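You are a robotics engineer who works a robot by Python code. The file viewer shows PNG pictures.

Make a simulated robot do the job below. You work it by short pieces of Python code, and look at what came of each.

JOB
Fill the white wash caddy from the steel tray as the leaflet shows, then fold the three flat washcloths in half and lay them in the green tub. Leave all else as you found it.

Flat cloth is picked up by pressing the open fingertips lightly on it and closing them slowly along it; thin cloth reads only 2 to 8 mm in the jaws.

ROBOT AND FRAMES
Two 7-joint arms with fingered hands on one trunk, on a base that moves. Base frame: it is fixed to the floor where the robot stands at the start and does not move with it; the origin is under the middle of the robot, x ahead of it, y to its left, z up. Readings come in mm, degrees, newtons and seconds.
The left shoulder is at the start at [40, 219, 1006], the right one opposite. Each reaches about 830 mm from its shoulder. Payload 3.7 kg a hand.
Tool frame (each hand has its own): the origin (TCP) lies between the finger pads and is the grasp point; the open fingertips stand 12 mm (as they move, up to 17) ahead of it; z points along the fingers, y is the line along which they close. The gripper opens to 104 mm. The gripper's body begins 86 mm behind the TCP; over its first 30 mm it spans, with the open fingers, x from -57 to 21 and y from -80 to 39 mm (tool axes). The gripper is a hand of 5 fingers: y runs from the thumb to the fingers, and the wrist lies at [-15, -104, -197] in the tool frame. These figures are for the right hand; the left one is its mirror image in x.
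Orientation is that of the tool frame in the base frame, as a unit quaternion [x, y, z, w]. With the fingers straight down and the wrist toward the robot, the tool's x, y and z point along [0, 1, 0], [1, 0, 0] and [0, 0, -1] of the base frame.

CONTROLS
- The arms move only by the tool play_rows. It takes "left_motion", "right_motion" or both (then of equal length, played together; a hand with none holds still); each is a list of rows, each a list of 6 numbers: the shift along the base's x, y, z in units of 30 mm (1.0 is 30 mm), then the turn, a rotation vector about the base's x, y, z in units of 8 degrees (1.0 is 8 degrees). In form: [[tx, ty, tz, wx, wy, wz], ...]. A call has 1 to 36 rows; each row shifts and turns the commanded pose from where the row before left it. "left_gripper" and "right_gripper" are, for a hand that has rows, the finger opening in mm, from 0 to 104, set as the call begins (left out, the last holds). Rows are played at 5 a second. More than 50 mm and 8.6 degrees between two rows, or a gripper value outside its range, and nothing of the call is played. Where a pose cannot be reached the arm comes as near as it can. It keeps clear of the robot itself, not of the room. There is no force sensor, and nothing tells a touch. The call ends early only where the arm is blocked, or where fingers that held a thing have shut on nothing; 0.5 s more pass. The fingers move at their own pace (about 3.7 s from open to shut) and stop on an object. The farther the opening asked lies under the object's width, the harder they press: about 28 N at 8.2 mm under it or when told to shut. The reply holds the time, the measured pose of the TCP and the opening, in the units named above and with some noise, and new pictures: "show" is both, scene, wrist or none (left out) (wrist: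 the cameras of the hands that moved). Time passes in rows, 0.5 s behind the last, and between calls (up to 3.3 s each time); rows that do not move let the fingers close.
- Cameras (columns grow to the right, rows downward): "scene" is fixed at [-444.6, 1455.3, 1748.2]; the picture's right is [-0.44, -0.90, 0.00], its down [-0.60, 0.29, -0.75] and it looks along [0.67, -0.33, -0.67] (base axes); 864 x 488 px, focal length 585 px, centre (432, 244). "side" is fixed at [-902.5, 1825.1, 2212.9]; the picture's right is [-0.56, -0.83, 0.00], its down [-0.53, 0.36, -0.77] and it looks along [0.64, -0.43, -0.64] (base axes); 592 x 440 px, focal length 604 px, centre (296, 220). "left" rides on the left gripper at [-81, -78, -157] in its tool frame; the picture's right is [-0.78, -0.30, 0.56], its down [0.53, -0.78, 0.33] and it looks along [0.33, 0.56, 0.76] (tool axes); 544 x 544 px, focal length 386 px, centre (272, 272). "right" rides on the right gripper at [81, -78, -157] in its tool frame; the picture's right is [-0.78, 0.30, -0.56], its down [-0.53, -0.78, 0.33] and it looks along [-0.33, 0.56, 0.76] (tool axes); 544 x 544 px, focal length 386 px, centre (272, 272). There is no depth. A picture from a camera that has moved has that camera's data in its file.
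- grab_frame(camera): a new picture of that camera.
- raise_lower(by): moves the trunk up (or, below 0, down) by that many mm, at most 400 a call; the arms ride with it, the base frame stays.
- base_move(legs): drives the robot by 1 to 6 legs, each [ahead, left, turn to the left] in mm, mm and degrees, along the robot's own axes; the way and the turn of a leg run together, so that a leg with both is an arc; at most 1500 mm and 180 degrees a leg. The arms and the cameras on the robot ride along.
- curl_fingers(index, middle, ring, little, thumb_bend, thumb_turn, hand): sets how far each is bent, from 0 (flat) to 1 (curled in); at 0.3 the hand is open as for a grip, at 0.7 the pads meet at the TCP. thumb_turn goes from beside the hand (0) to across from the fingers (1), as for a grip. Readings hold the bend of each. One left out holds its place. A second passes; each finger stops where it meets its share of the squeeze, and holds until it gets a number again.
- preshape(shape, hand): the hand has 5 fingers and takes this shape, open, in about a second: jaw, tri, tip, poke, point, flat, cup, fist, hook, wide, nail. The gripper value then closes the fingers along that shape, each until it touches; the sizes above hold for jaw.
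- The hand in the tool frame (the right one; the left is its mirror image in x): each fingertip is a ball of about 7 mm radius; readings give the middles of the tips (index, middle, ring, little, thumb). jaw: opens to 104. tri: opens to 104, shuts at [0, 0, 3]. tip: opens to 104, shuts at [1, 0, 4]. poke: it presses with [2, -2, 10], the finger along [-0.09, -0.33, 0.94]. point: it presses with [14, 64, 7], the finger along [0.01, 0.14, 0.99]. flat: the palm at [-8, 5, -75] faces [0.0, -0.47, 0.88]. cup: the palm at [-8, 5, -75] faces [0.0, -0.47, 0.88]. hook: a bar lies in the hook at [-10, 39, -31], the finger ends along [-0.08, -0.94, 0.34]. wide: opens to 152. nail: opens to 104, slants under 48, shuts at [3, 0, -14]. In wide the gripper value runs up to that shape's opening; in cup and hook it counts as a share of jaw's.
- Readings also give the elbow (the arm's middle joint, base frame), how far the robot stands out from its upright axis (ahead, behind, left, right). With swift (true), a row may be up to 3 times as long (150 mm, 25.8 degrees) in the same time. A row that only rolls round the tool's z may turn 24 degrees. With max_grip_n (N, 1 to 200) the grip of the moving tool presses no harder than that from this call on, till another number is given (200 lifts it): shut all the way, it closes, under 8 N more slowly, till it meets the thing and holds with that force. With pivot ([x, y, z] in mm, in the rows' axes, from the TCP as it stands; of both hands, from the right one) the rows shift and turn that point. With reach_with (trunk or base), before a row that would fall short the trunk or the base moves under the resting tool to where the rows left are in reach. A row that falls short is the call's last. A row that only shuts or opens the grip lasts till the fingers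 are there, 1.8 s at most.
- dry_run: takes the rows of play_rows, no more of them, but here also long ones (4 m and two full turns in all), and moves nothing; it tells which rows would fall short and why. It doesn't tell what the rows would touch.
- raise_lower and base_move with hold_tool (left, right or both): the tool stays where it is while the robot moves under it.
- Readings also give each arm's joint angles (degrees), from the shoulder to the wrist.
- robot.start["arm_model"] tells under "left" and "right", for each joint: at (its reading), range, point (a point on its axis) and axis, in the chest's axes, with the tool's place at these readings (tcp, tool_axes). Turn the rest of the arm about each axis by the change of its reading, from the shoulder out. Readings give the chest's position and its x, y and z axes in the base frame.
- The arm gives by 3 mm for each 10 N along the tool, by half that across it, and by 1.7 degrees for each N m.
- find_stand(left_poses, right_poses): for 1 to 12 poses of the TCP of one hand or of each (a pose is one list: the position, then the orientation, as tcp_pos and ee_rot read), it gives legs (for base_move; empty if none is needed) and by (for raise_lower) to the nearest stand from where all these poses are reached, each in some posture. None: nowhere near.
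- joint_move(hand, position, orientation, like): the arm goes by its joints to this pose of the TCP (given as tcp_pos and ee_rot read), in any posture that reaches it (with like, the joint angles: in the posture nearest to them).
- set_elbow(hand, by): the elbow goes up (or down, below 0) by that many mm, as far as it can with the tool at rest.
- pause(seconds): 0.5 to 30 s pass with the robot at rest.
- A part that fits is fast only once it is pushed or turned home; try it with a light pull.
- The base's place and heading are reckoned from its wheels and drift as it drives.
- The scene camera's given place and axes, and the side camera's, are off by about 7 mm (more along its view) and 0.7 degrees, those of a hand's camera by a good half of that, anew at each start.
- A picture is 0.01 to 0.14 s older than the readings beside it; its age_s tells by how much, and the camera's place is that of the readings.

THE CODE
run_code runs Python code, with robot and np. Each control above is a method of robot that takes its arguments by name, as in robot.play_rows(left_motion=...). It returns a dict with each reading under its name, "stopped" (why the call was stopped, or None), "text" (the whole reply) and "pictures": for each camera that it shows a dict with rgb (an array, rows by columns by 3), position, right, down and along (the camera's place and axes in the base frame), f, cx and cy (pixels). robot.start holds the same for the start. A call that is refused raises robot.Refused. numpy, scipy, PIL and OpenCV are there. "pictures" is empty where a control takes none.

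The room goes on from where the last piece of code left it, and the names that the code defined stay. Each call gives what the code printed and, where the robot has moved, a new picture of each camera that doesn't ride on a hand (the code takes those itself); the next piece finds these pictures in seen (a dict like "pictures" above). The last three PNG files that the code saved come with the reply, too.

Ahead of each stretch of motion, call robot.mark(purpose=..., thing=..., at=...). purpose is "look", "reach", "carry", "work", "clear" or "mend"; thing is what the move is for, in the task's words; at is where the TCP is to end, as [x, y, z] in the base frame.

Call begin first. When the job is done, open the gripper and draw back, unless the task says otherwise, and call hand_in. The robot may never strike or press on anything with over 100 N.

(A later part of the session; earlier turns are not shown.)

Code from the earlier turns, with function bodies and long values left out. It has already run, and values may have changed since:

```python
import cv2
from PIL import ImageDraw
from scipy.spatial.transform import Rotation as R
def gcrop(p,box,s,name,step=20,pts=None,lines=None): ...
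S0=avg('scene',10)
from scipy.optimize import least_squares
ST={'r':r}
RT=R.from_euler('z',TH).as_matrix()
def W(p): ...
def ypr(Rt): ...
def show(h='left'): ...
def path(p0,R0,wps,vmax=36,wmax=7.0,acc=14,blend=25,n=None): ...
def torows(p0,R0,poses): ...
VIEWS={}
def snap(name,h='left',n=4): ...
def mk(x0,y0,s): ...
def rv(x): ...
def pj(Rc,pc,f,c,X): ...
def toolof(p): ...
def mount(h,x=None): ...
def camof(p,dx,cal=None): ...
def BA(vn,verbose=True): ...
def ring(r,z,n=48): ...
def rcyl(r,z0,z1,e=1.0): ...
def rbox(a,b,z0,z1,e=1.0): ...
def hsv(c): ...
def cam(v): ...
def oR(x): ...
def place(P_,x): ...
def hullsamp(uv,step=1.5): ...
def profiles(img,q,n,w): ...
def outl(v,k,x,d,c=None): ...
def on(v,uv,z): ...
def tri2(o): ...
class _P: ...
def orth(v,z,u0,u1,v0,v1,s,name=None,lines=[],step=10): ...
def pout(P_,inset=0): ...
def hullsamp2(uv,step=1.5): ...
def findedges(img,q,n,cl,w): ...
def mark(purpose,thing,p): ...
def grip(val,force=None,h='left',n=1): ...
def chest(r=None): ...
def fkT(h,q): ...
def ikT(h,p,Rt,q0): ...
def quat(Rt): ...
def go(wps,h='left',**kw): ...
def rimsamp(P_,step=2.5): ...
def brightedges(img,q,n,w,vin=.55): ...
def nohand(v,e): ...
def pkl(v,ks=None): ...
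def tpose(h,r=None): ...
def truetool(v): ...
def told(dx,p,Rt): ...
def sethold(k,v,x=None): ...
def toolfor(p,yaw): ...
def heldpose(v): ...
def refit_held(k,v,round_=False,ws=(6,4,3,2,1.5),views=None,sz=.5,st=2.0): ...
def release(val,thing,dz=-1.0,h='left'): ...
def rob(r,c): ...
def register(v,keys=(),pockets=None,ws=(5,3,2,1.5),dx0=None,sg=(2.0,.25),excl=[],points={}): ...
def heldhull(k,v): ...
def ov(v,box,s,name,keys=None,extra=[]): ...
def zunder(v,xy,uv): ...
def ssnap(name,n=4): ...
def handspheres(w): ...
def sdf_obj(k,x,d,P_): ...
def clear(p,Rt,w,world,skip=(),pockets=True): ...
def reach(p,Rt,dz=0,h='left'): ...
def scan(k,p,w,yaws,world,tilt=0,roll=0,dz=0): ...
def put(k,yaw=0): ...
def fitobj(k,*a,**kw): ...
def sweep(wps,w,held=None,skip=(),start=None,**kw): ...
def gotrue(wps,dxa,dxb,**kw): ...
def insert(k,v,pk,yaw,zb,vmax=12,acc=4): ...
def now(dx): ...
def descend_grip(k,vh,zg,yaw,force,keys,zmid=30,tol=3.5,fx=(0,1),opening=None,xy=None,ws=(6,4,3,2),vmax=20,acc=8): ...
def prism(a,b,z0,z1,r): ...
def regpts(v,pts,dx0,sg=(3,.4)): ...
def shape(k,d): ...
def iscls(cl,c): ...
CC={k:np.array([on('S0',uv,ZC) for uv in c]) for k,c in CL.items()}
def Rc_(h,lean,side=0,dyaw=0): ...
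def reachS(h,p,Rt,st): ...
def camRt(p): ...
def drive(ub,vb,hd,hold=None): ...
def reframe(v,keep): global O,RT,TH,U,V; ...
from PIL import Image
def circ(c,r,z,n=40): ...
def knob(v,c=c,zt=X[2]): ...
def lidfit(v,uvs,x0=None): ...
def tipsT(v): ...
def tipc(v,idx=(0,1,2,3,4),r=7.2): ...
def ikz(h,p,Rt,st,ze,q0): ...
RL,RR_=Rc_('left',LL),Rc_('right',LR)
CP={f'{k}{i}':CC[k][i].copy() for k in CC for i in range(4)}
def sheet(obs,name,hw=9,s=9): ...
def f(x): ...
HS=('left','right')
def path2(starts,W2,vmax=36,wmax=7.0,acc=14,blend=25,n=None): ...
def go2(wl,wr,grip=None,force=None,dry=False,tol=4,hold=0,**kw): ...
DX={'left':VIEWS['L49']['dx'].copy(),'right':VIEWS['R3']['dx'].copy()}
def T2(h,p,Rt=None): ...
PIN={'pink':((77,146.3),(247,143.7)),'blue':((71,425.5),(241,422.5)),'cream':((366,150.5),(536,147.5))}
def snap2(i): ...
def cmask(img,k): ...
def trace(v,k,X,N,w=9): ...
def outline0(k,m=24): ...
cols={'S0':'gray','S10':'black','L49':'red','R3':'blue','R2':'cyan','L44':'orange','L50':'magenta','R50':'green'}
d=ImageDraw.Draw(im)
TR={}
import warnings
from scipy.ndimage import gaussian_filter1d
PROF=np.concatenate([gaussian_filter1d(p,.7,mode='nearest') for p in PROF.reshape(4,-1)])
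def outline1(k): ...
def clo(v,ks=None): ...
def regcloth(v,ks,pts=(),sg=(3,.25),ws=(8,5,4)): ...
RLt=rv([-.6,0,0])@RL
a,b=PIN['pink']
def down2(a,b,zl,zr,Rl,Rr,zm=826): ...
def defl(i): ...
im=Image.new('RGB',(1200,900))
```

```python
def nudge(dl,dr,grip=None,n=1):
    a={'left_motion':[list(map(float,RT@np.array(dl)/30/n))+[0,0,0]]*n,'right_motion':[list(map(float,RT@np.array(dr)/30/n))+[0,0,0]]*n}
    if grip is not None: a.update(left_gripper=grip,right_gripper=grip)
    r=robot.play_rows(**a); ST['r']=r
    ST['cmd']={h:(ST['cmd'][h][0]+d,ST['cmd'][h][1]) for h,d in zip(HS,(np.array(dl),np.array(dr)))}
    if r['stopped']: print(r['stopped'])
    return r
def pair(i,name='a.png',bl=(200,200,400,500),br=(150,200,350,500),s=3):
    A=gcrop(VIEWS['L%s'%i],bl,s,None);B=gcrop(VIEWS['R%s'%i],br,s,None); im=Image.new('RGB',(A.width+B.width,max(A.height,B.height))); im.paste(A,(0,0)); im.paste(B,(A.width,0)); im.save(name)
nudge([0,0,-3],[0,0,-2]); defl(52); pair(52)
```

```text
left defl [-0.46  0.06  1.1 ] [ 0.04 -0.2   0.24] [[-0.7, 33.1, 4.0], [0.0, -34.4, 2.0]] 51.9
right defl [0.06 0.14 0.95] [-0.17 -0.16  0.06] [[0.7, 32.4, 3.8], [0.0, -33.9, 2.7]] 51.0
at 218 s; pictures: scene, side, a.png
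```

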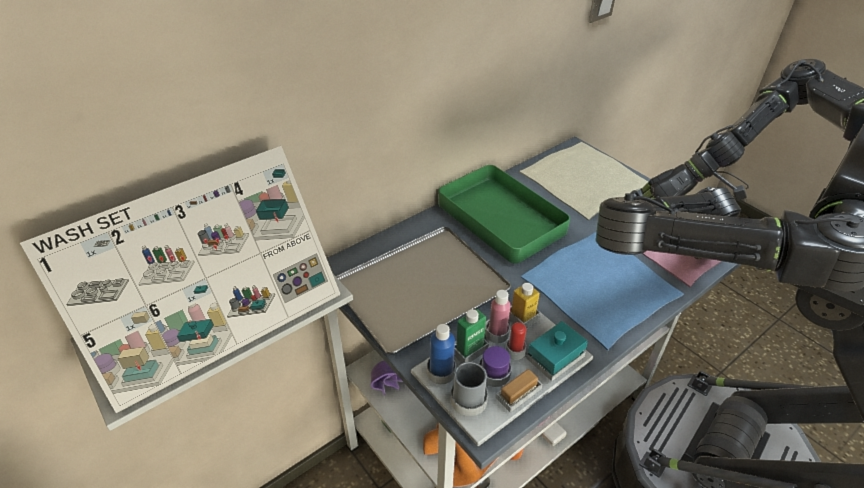

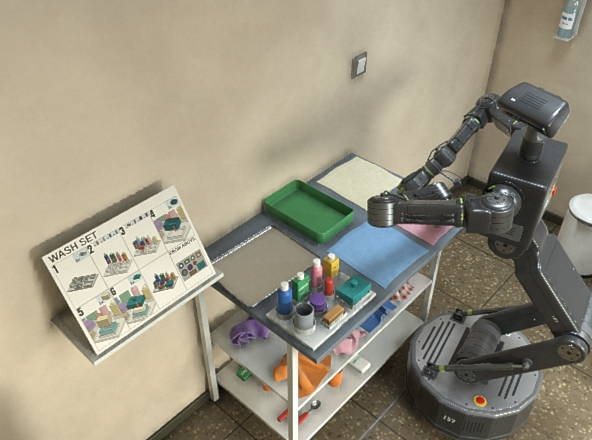

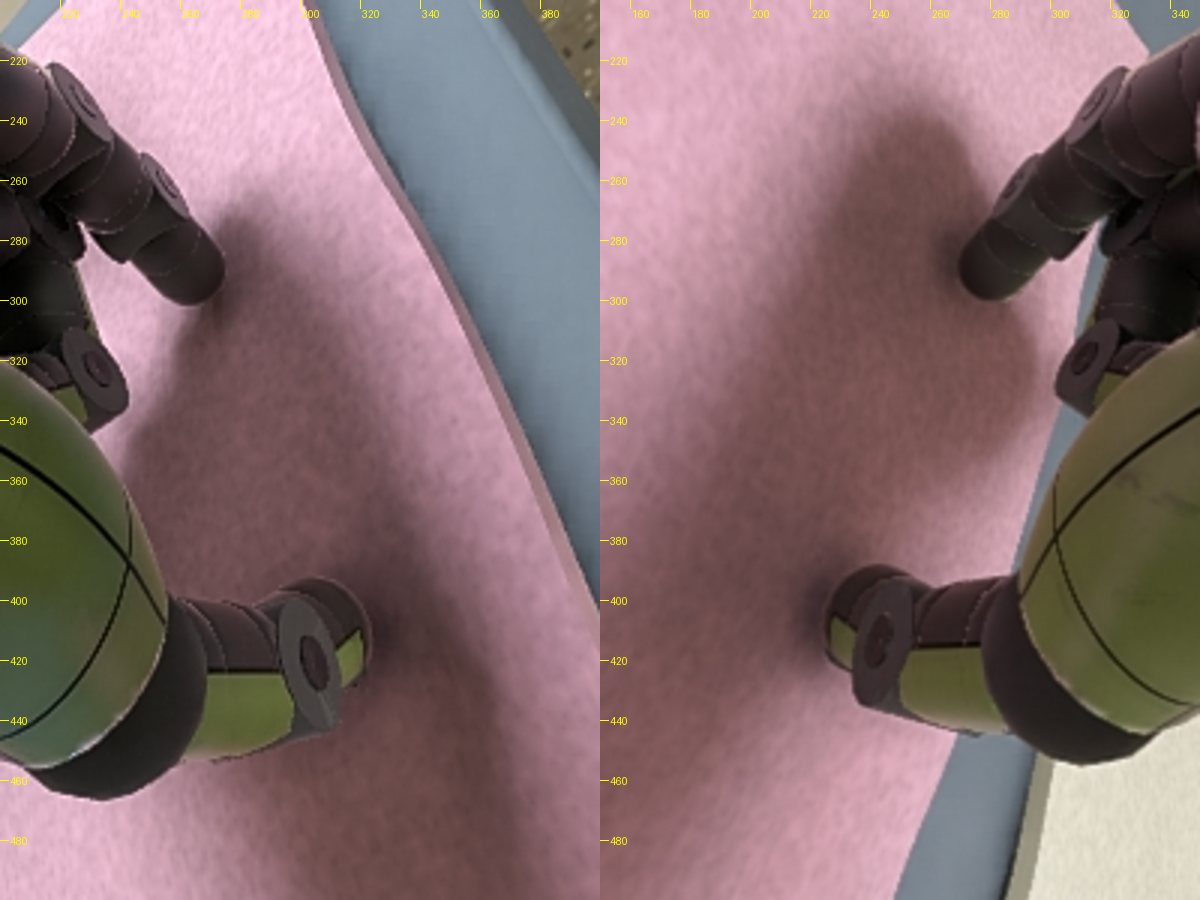

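```python
def shift(va,vb,box):
    A=cv2.cvtColor(VIEWS[va]['rgb'],cv2.COLOR_RGB2GRAY).astype(np.float32); B=cv2.cvtColor(VIEWS[vb]['rgb'],cv2.COLOR_RGB2GRAY).astype(np.float32)
    def g(x): x=cv2.GaussianBlur(np.log(x+8),(0,0),.8); return np.hypot(cv2.Sobel(x,cv2.CV_32F,1,0),cv2.Sobel(x,cv2.CV_32F,0,1))
    x0,y0,x1,y1=box; m=7; r=cv2.matchTemplate(g(B)[y0-m:y1+m,x0-m:x1+m],g(A)[y0:y1,x0:x1],cv2.TM_CCOEFF_NORMED); j,i=np.unravel_index(r.argmax(),r.shape)
    if min(i,j)==0 or max(i,j)==2*m: return np.array([i-m,j-m],float)
    sx=.5*(r[j,i-1]-r[j,i+1])/(r[j,i-1]-2*r[j,i]+r[j,i+1]); sy=.5*(r[j-1,i]-r[j+1,i])/(r[j-1,i]-2*r[j,i]+r[j+1,i]); return np.array([i-m+sx,j-m+sy]).round(2)
FB={'L':{'index':(235,250,280,305),'pip':(205,215,245,265),'thumb':(290,388,330,445)},'R':{'index':(265,248,310,303),'pip':(300,218,335,262),'thumb':(220,384,258,440)}}
def fingershift(i,j):
    for s_ in 'LR': print(s_,{k:shift(s_+str(i),s_+str(j),b).tolist() for k,b in FB[s_].items()})
fingershift(50,51); fingershift(50,52)
for v in('L52','R52'): print(tipsT(v)[[0,4]].round(1))
```

```text
L {'index': [-0.1, -0.01], 'pip': [-0.07, 0.07], 'thumb': [-0.03, -0.05]}
R {'index': [-0.04, 0.02], 'pip': [-0.12, -0.02], 'thumb': [0.18, 0.1]}
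L {'index': [-0.08, -0.14], 'pip': [-0.09, -0.03], 'thumb': [-1.16, 1.39]}
R {'index': [0.19, 0.28], 'pip': [-0.01, 0.09], 'thumb': [0.24, 0.78]}
[[ 75.8 111.9 809.6]
 [ 75.8 179.4 811. ]]
[[246.6 175.2 810.1]
 [246.8 108.9 811.6]]
at 218 s; pictures: none, as the robot has not moved
```

```python
def nudgeR(dl,dr,wl,wr):
    a={'left_motion':[list(map(float,np.r_[RT@np.array(dl)/30,RT@np.array(wl)/8]))],'right_motion':[list(map(float,np.r_[RT@np.array(dr)/30,RT@np.array(wr)/8]))]}
    r=robot.play_rows(**a); ST['r']=r
    ST['cmd']={h:(ST['cmd'][h][0]+d,rv(w)@ST['cmd'][h][1]) for h,d,w in zip(HS,(np.array(dl),np.array(dr)),(wl,wr))}
mark('work','pink washcloth',(*a,813))
nudgeR([0,0,-1.2],[0,0,-1.2],[1.5,0,0],[-.7,0,0]); defl(53); fingershift(50,53)
```

```text
left defl [-1.08  0.14  1.88] [-0.26 -0.01  0.26] [[0.5, 32.8, 3.3], [0.8, -34.0, 2.6]] 52.1
right defl [-0.3   0.37  1.55] [0.17 0.17 0.03] [[0.7, 32.4, 3.8], [0.0, -33.9, 2.7]] 52.1
L {'index': [-1.23, -0.67], 'pip': [-0.63, -0.17], 'thumb': [-1.49, -0.11]}
R {'index': [0.36, 0.93], 'pip': [0.08, 0.54], 'thumb': [0.07, -0.26]}
at 219 s; pictures: scene, side
```

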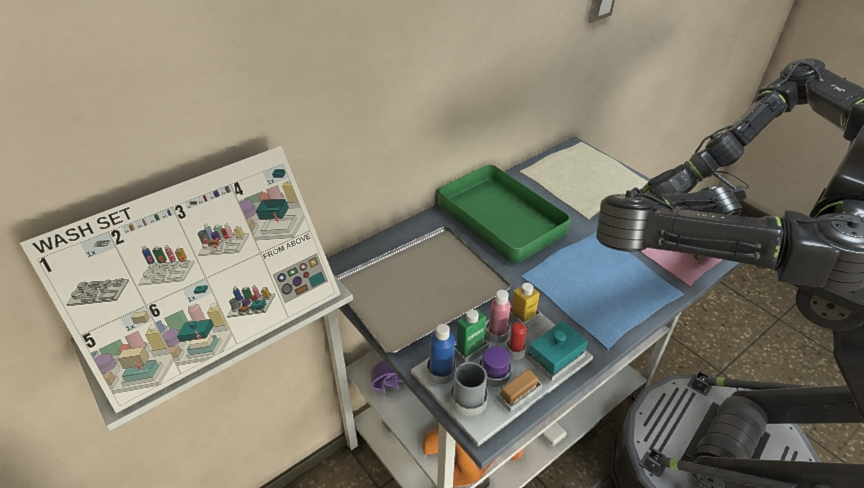

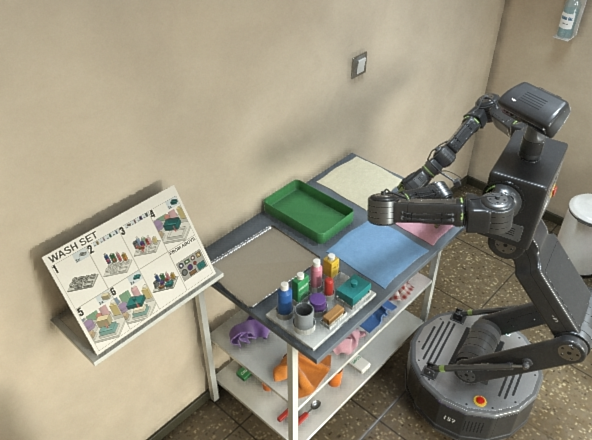

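```python
r=nudge([0,0,0],[0,0,0],grip=0,n=3); print(r['time_s']); defl(54)
pair(54,'a.png',(0,60,544,544),(0,60,544,544),1.5)
```

```text
222.7
left defl [-0.99 -1.04  4.38] [-0.47 -0.07  0.14] [[-1.4, 4.1, 2.4], [-0.2, -11.6, 0.8]] 7.3
right defl [-0.78  0.6   1.54] [0.19 0.19 0.07] [[1.1, 12.6, 2.8], [0.3, -3.4, 0.3]] 12.5
at 223 s; pictures: scene, side, a.png
```

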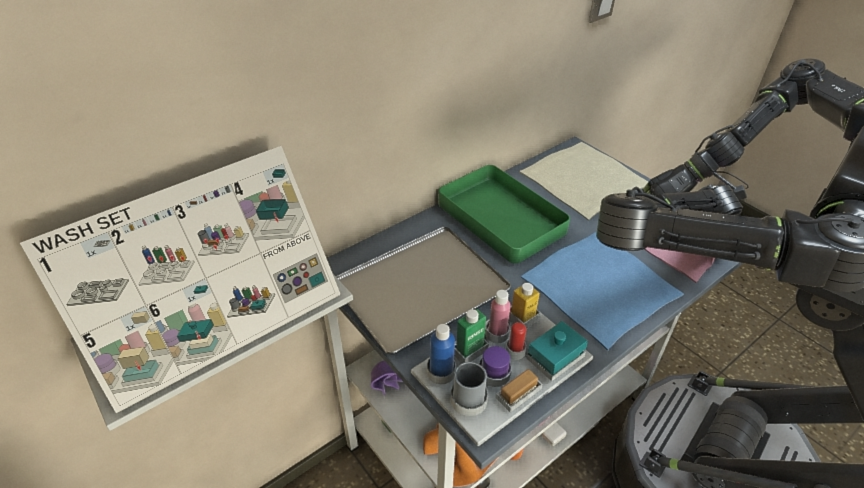

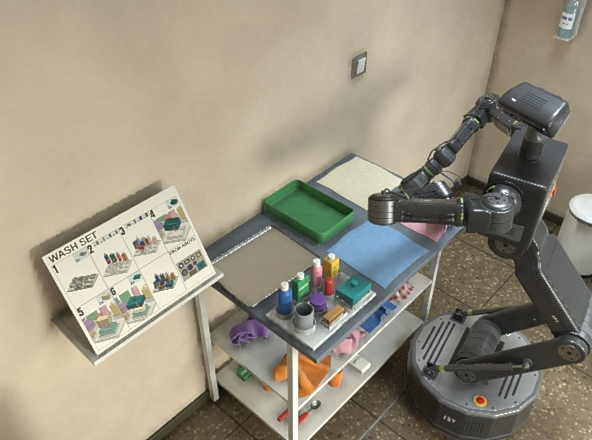

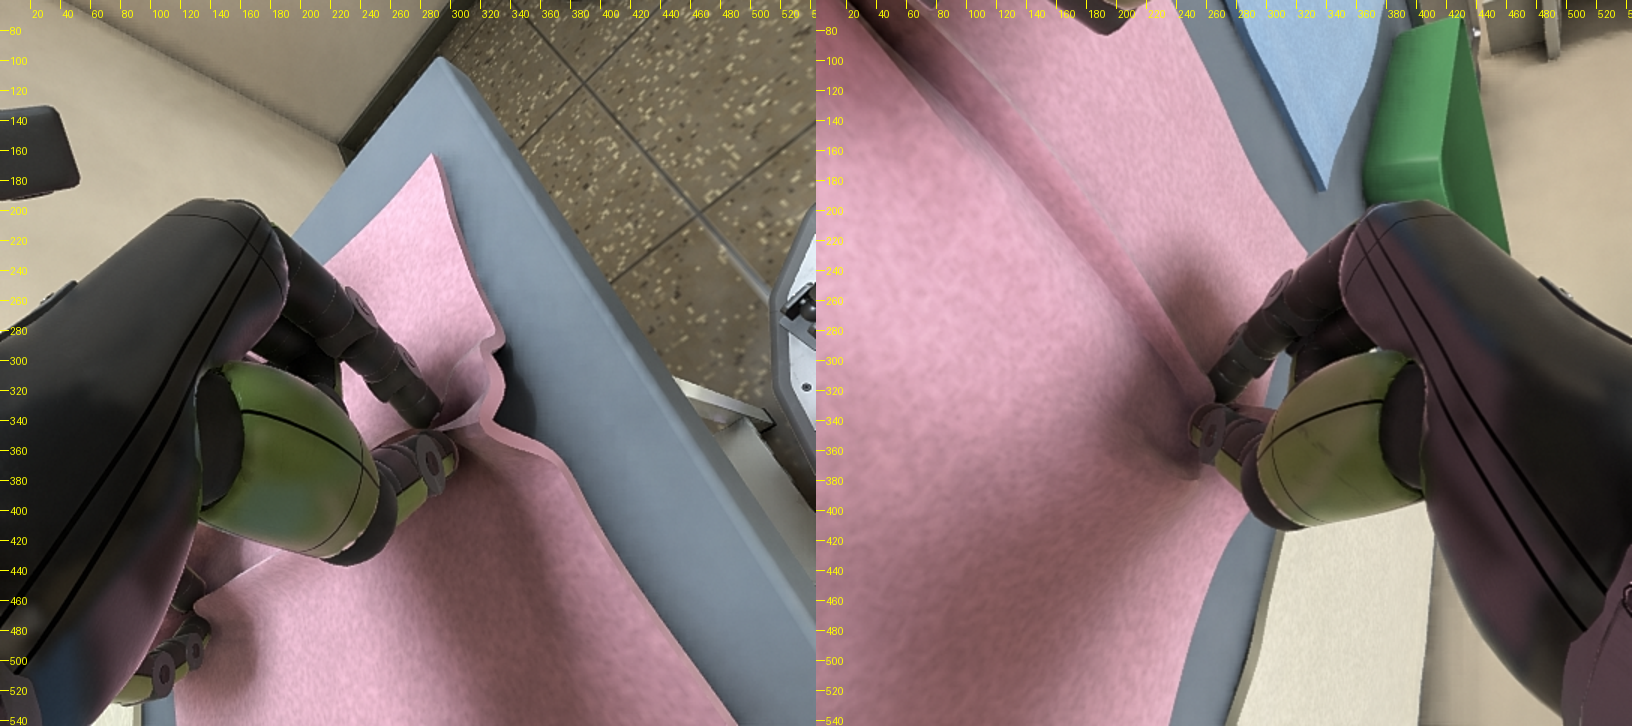

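```python
pair(54,'a.png',(220,260,400,420),(190,260,370,420),4.5)
gcrop(VIEWS['L54'],(60,380,260,544),5,'b.png')
ssnap('S11'); VIEWS['S11']['cT']=S0['cT']
print(ST['r']['text'])
gcrop(VIEWS['S11'],(580,150,780,310),5,'c.png')
```

```text
time_s: 222.7
left_tcp_pos: [185.1, 443.2, 812.6]
left_ee_rot: [0.989, 0.107, 0.102, -0.011]
left_opening: 7.3
left_shape: tip
left_bend: [0.71, 1.0, 1.0, 1.0, 0.64, 1.0]
left_fingertips: [[-1.4, 4.1, 2.4], [8.8, -3.2, -59.0], [25.2, -6.4, -65.1], [37.8, -5.7, -70.0], [-0.2, -11.6, 0.8]]
left_joint angles: [84.6, 22.7, -112.2, 130.6, 46.5, -41.8, 18.6]
left_elbow: [105.1, 820.1, 1091.0]
right_tcp_pos: [340.0, 471.1, 813.1]
right_ee_rot: [-0.098, 0.97, 0.019, 0.224]
right_opening: 12.5
right_shape: tip
right_bend: [0.66, 1.0, 1.0, 1.0, 0.69, 1.0]
right_fingertips: [[1.1, 12.6, 2.8], [-7.8, -3.1, -56.8], [-24.3, -6.6, -63.6], [-36.8, -6.6, -68.7], [0.3, -3.4, 0.3]]
right_joint angles: [79.7, 49.8, -106.9, 127.5, 33.6, -42.5, 15.0]
right_elbow: [347.0, 81.0, 1082.0]
left joints allow a turn about the tool's z of: [20.0, -60.0]
right joints allow a turn about the tool's z of: [60.0, -180.0]
trunk travel left (down, up): [-363.0, 108.0]
robot x, y, heading: [-69.5, 386.0, 24.5]
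stands out: [450.0, 370.0, 390.0, 520.0]
chest position: [-69.0, 385.4, 1126.0]
chest axes: [[0.9122, 0.4098, -0.0005], [-0.4098, 0.9122, 0.0005], [0.0006, -0.0003, 1.0]]
at 223 s; pictures: a.png, b.png, c.png
```

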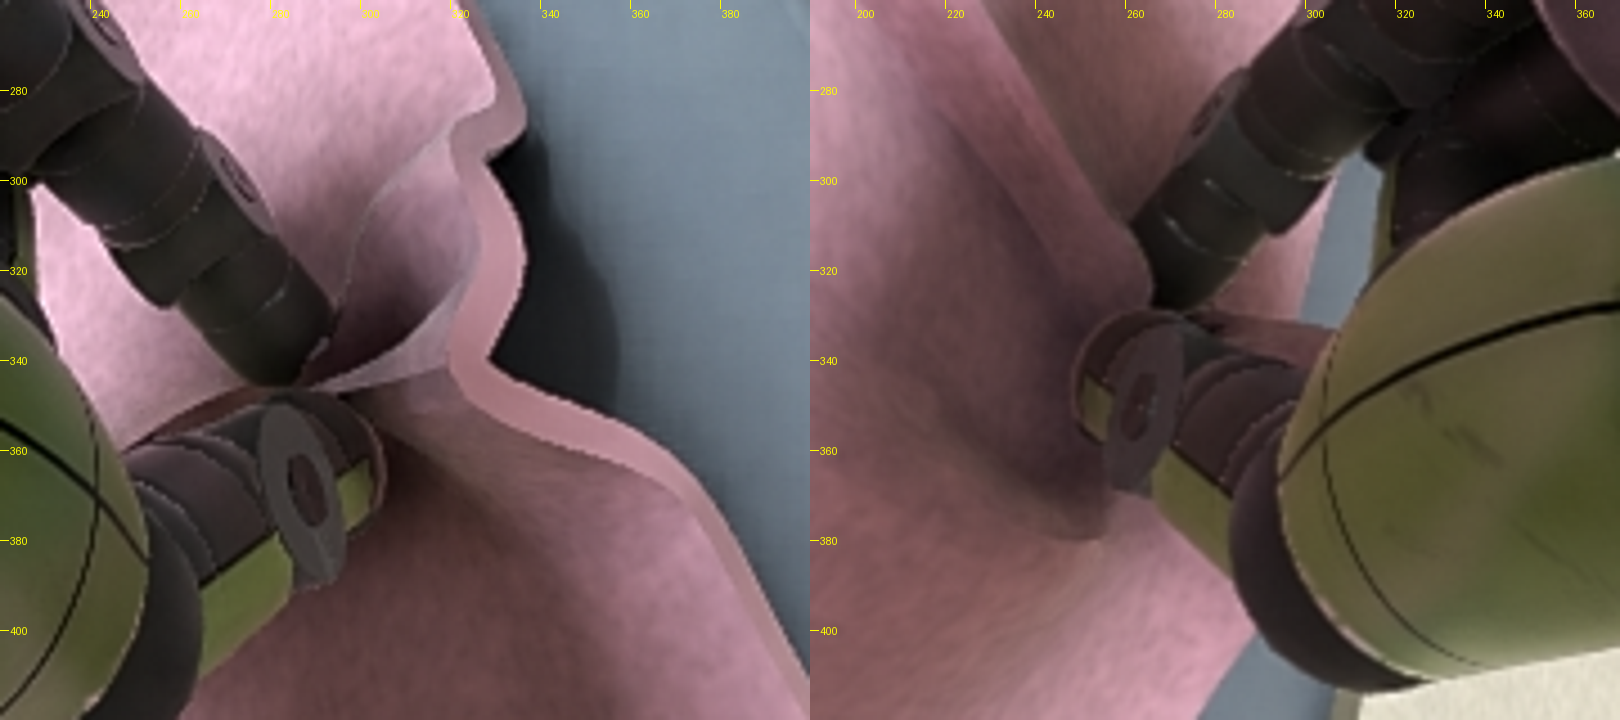

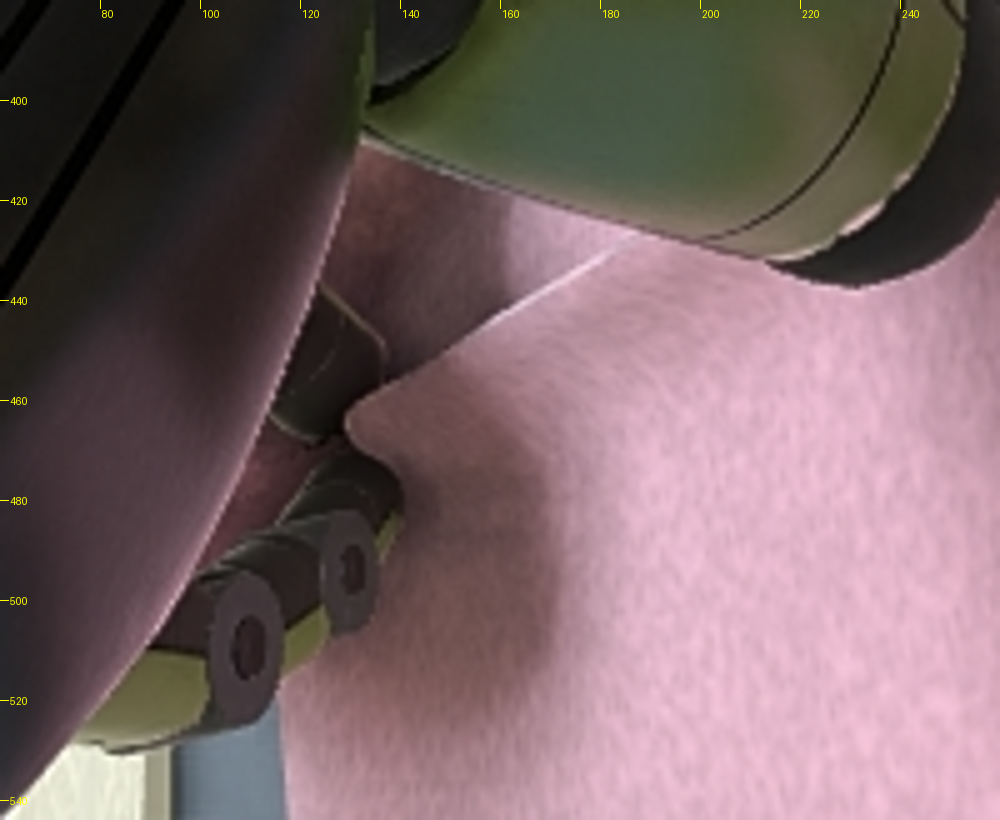

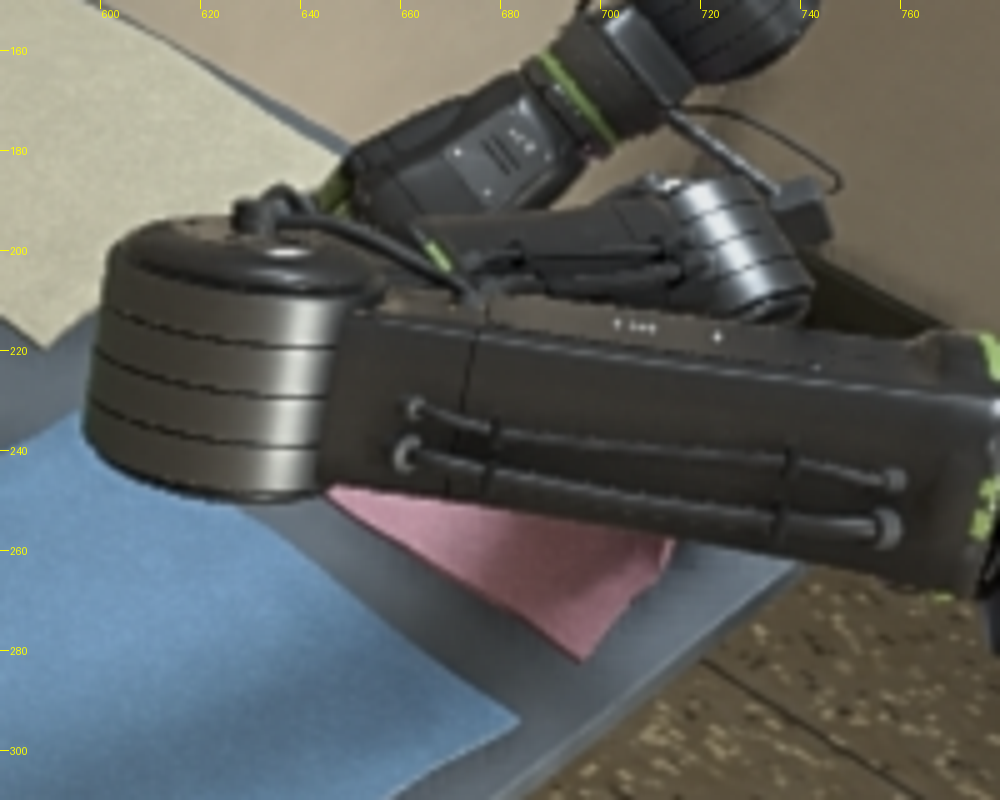

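```python
mark('work','pink washcloth',(*a,930))
def rows2(steps,grip=None):
    a={'left_motion':[list(map(float,RT@np.array(s[0])/30))+[0,0,0] for s in steps],'right_motion':[list(map(float,RT@np.array(s[1])/30))+[0,0,0] for s in steps]}
    if grip is not None: a.update(left_gripper=grip,right_gripper=grip)
    r=robot.play_rows(**a); ST['r']=r; show('left'); show('right'); return r
rows2([([0,0,z],[0,0,z]) for z in (3,6,9,11,11,8)])
snap2(55); print(ST['r']['left_fingertips'],ST['r']['right_fingertips'])
pair(55,'a.png',(0,60,544,544),(0,60,544,544),1.5)
```

```text
left tcp [ 75.1 144.9 856.1] ypr [-89.1   0.   11.7] open 3.5 q [  92.   23. -109.  134.   54.  -42.   20.] elb [  74.  531. 1131.] chest z 1126.2 stopped None
right tcp [232.4 139.5 859.9] ypr [ 89.8  -0.5 -26. ] open 12.1 q [  88.   51. -107.  131.   43.  -45.   14.] elb [ 160. -248. 1116.] chest z 1126.2 stopped None
[[-5.9, -16.4, -5.6], [8.9, -2.3, -58.1], [25.0, -3.5, -65.6], [37.8, -5.7, -70.0], [4.7, 10.0, -5.7]] [[1.1, 12.6, 2.8], [-7.7, -2.4, -58.8], [-25.0, -4.2, -65.3], [-37.0, -4.7, -69.4], [0.7, -3.1, 0.7]]
at 224 s; pictures: scene, side, a.png
```

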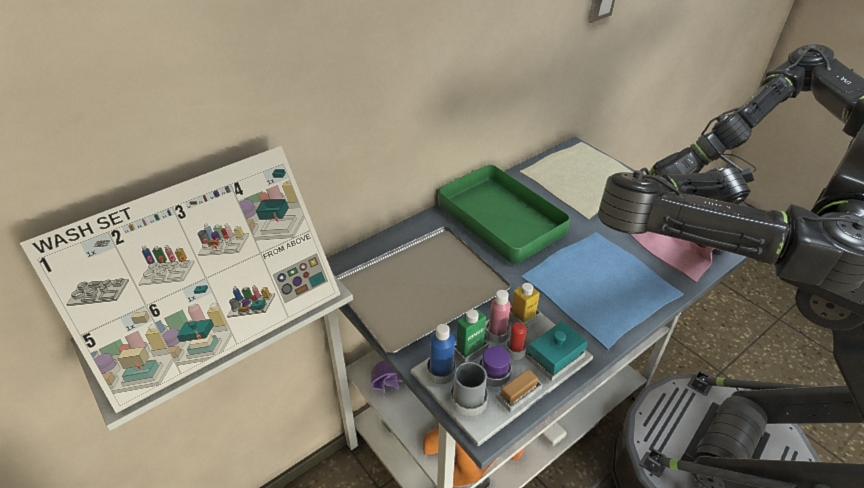

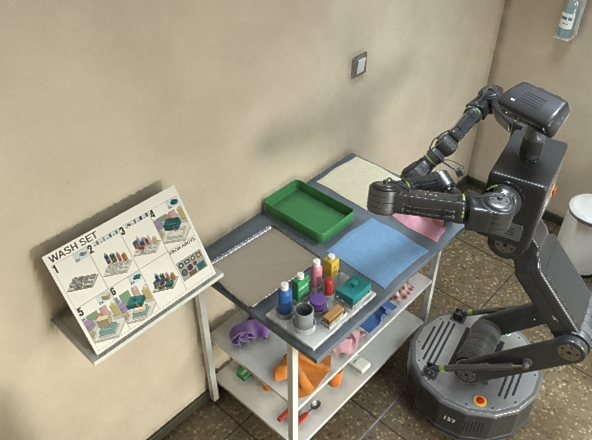

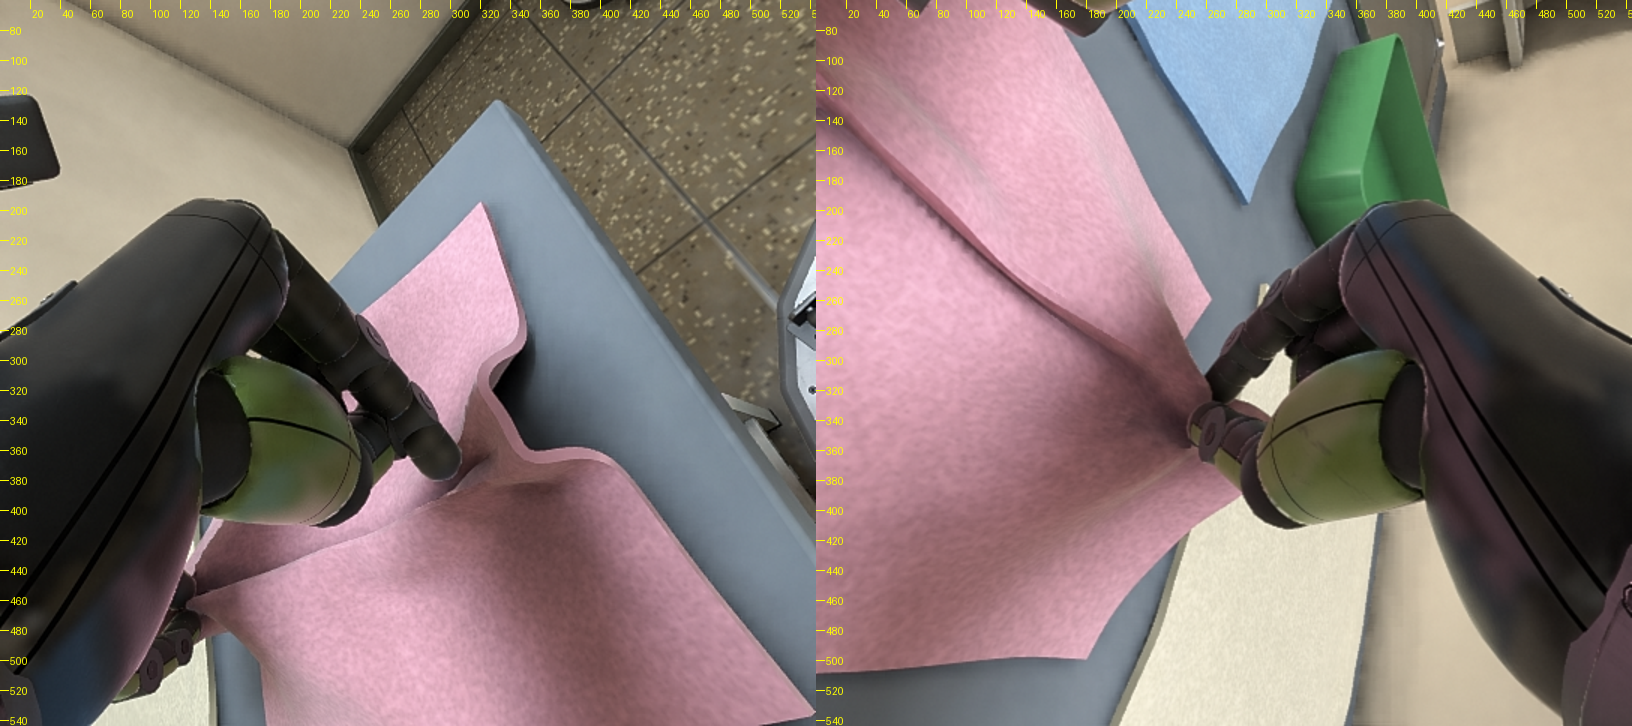

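```python
def onu(v,uv,u):
    Rc,pc,f,c=cam(v); d=Rc@np.array([(uv[0]-c[0])/f,(uv[1]-c[1])/f,1]); return pc+d*(u-pc[0])/d[0]
def onv(v,uv,vv):
    Rc,pc,f,c=cam(v); d=Rc@np.array([(uv[0]-c[0])/f,(uv[1]-c[1])/f,1]); return pc+d*(vv-pc[1])/d[1]
gcrop(VIEWS['L55'],(100,180,544,544),2.6,'a.png')
print('corner',on('L55',(321,195),806.5).round(1),'flat edge',on('L55',(346,283),806.5).round(1),on('L55',(415,376),806.5).round(1),on('L55',(541,532),806.5).round(1))
for u in (38,44,50): print(u,[onu('L55',q,u).round(0)[1:].tolist() for q in [(346,285),(330,298),(318,315),(330,345),(348,367),(370,367),(393,366),(415,376)]])
for vv in (140,146,152): print(vv,[onv('L55',q,vv).round(0)[[0,2]].tolist() for q in [(330,372),(305,388),(260,410),(200,430),(130,457)]],[onv('R55',q,vv).round(0)[[0,2]].tolist() for q in [(2,127),(60,180),(130,247),(200,292)]])
ssnap('S12'); VIEWS['S12']['cT']=S0['cT']; gcrop(VIEWS['S12'],(620,200,760,300),7,'b.png')
print('far corners',on('R55',(262,259),806.5).round(1),on('R55',(181,499),806.5).round(1),'near left',on('S12',(696.5,281.5),806.5).round(1))
```

```text
corner [ 41.1  47.5 806.5] flat edge [ 53.9 112.6 806.5] [ 43.2 177.5 806.5] [ 28.5 247.5 806.5]
38 [[133.0, 841.0], [145.0, 862.0], [156.0, 876.0], [169.0, 877.0], [178.0, 871.0], [177.0, 856.0], [176.0, 836.0], [180.0, 819.0]]
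44 [[126.0, 829.0], [139.0, 851.0], [151.0, 867.0], [165.0, 867.0], [175.0, 861.0], [174.0, 844.0], [172.0, 822.0], [177.0, 805.0]]
50 [[119.0, 816.0], [133.0, 840.0], [145.0, 857.0], [161.0, 857.0], [171.0, 851.0], [170.0, 832.0], [169.0, 809.0], [174.0, 790.0]]
140 [[112.0, 770.0], [138.0, 770.0], [175.0, 783.0], [208.0, 815.0], [254.0, 847.0]] [[112.0, 835.0], [134.0, 836.0], [169.0, 837.0], [201.0, 850.0]]
146 [[101.0, 787.0], [125.0, 787.0], [160.0, 799.0], [190.0, 829.0], [233.0, 858.0]] [[112.0, 825.0], [136.0, 826.0], [174.0, 826.0], [208.0, 841.0]]
152 [[90.0, 804.0], [112.0, 804.0], [144.0, 815.0], [172.0, 842.0], [211.0, 870.0]] [[113.0, 814.0], [138.0, 816.0], [179.0, 816.0], [216.0, 832.0]]
far corners [275.8 227.4 806.5] [289.3  67.2 806.5] near left [ 29.6 248.8 806.5]
at 224 s; pictures: a.png, b.png
```

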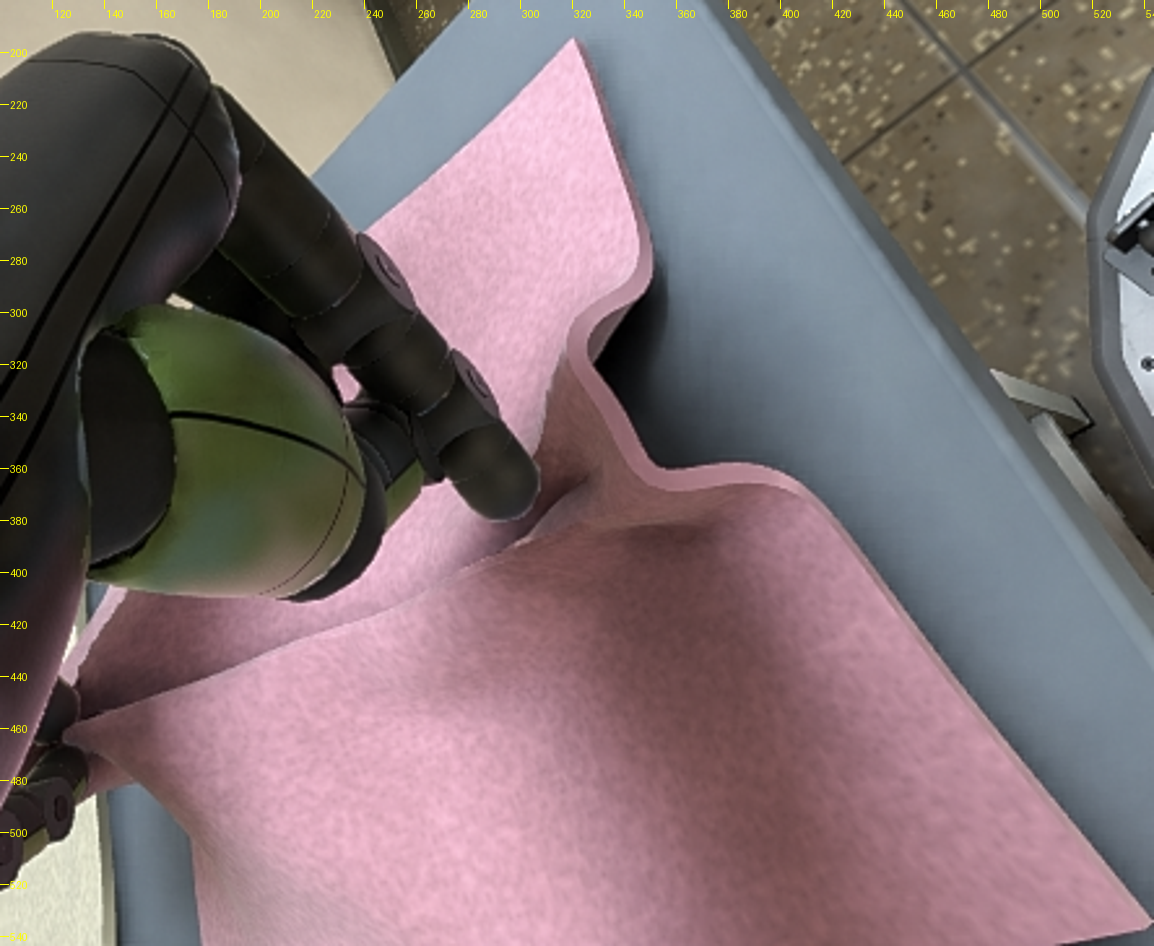

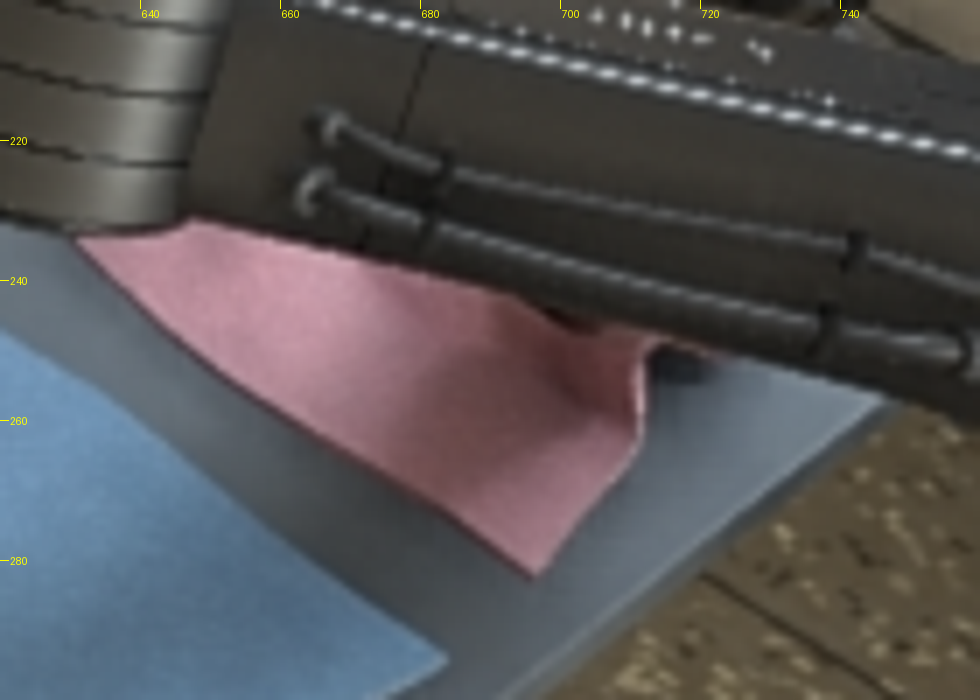

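```python
mark('mend','pink washcloth',(88,148,816))
ST['r']=robot.preshape(shape='tri',hand='left'); snap2(56); print(ST['r']['right_fingertips'],ST['r']['right_opening'])
print(tri2([('L55',(348,367)),('S12',(712,249.5))]).round(1),tri2([('L55',(400,368)),('S12',(711,262))]).round(1))
print('left edge',[on('S12',q,806.5).round(0)[:2].tolist() for q in [(696.5,282),(680,270),(660,258.5),(645,248),(631,234)]])
print('left edge R',[on('R55',q,806.5).round(0)[:2].tolist() for q in [(262,259),(235,200),(205,140),(170,85)]],'right edge R',[on('R55',q,806.5).round(0)[:2].tolist() for q in [(181,499),(130,498),(60,504),(2,508)]],'right edge L',[on('L55',q,806.5).round(0)[:2].tolist() for q in [(321,195),(285,235),(242,269)]])
pair(56,'a.png',(0,60,544,544),(0,60,544,544),1.5)
gcrop(VIEWS['L56'],(100,240,460,520),3.2,'b.png')
```

```text
[[1.1, 12.6, 2.8], [-7.7, -2.4, -58.8], [-25.0, -4.2, -65.3], [-37.0, -4.7, -69.4], [0.7, -3.1, 0.7]] 12.1
[ 57.  166.9 837.9] [ 46.3 171.5 809.5]
left edge [[29.0, 250.0], [74.0, 247.0], [124.0, 252.0], [168.0, 251.0], [220.0, 237.0]]
left edge R [[276.0, 227.0], [228.0, 240.0], [185.0, 250.0], [149.0, 251.0]] right edge R [[289.0, 67.0], [255.0, 60.0], [221.0, 50.0], [199.0, 44.0]] right edge L [[41.0, 47.0], [80.0, 51.0], [128.0, 45.0]]
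at 225 s; pictures: scene, side, a.png, b.png
```

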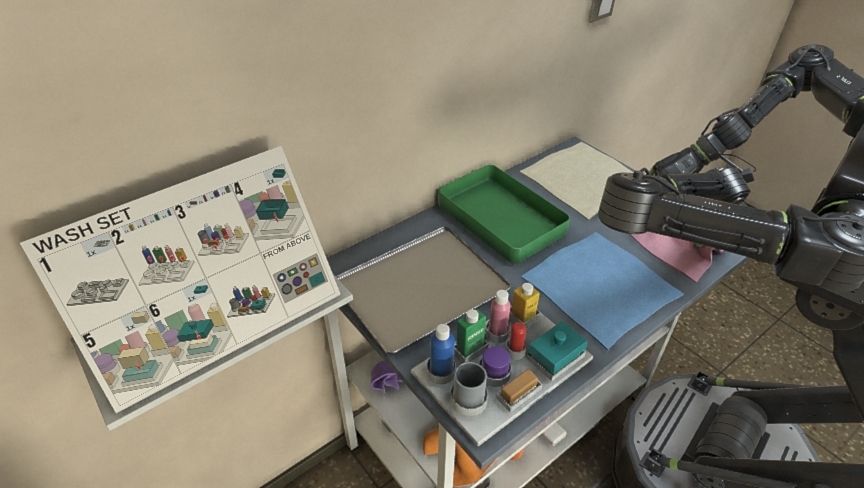

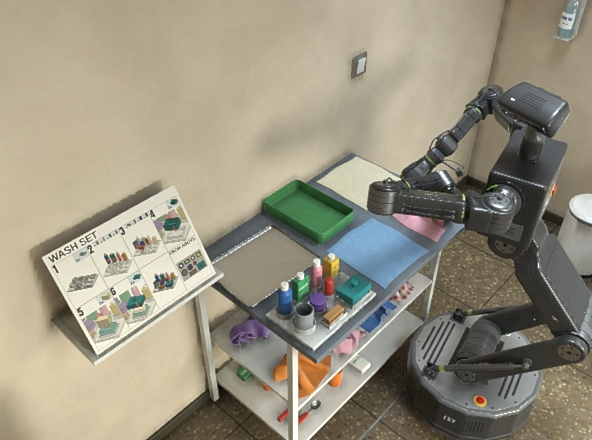

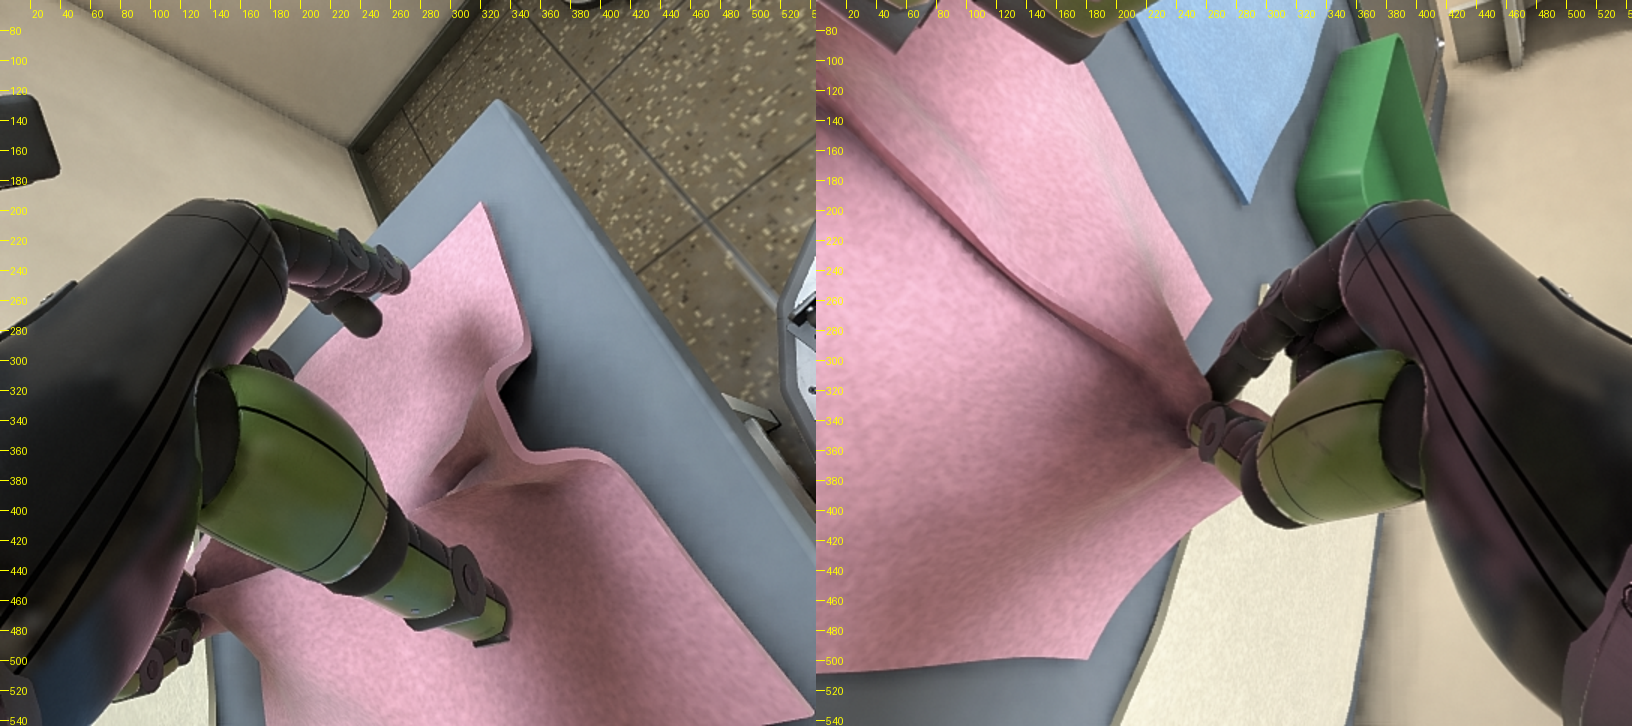

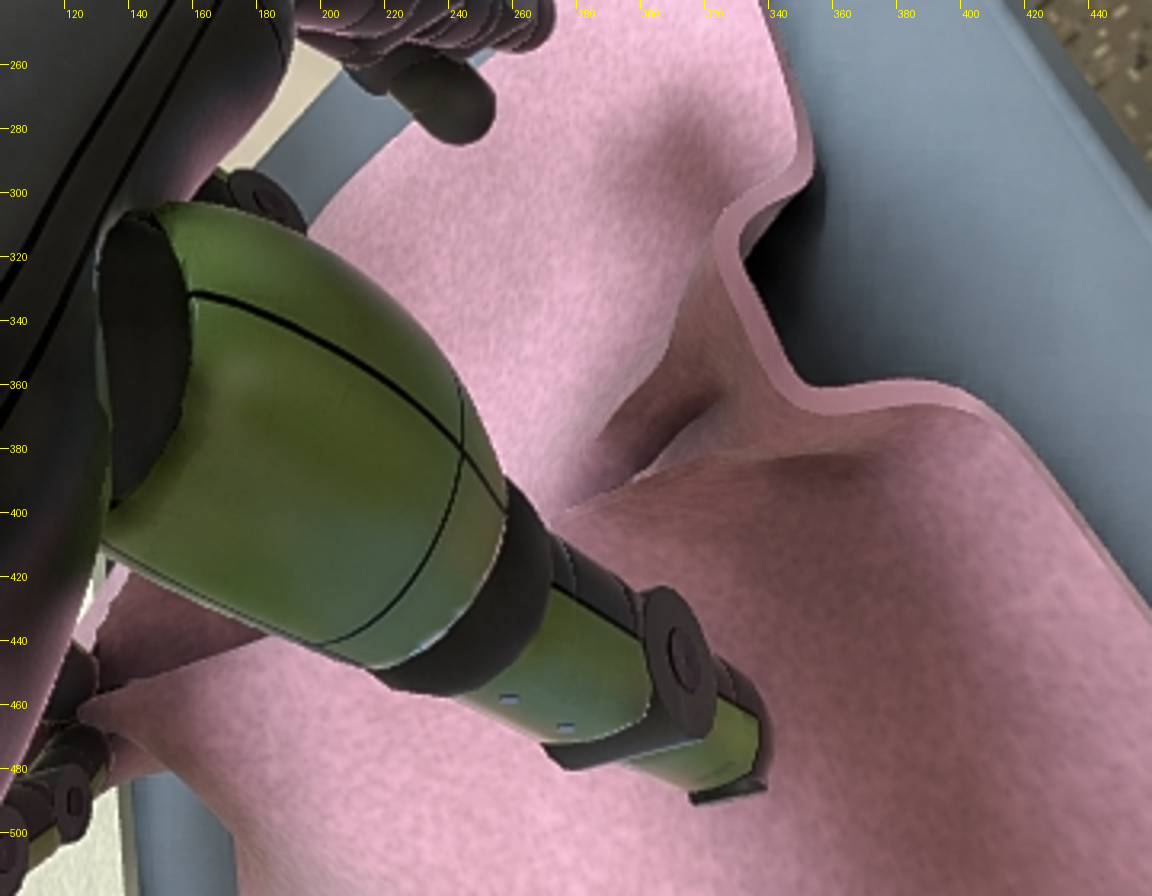

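```python
pr,Rr=tpose('right')
wl=[T2('left',(73,146.5,840),RL),T2('left',(73,146.5,819),RL)]
go(wl,grip=58,vmax=7,acc=3,blend=2)
if ST['r']['left_opening']>62: grip(58)
snap('L57'); VIEWS['L57']['dx']=DX['left'].copy()
gcrop(VIEWS['L57'],(140,200,460,500),3.2,'a.png')
```

```text
left tcp [ 72.8 147.2 816.4] ypr [-89.6   0.1  11.9] open 57.2 q [  85.   23. -112.  132.   46.  -42.   19.] elb [  72.  533. 1095.] chest z 1126.3 stopped None
at 227 s; pictures: scene, side, a.png
```

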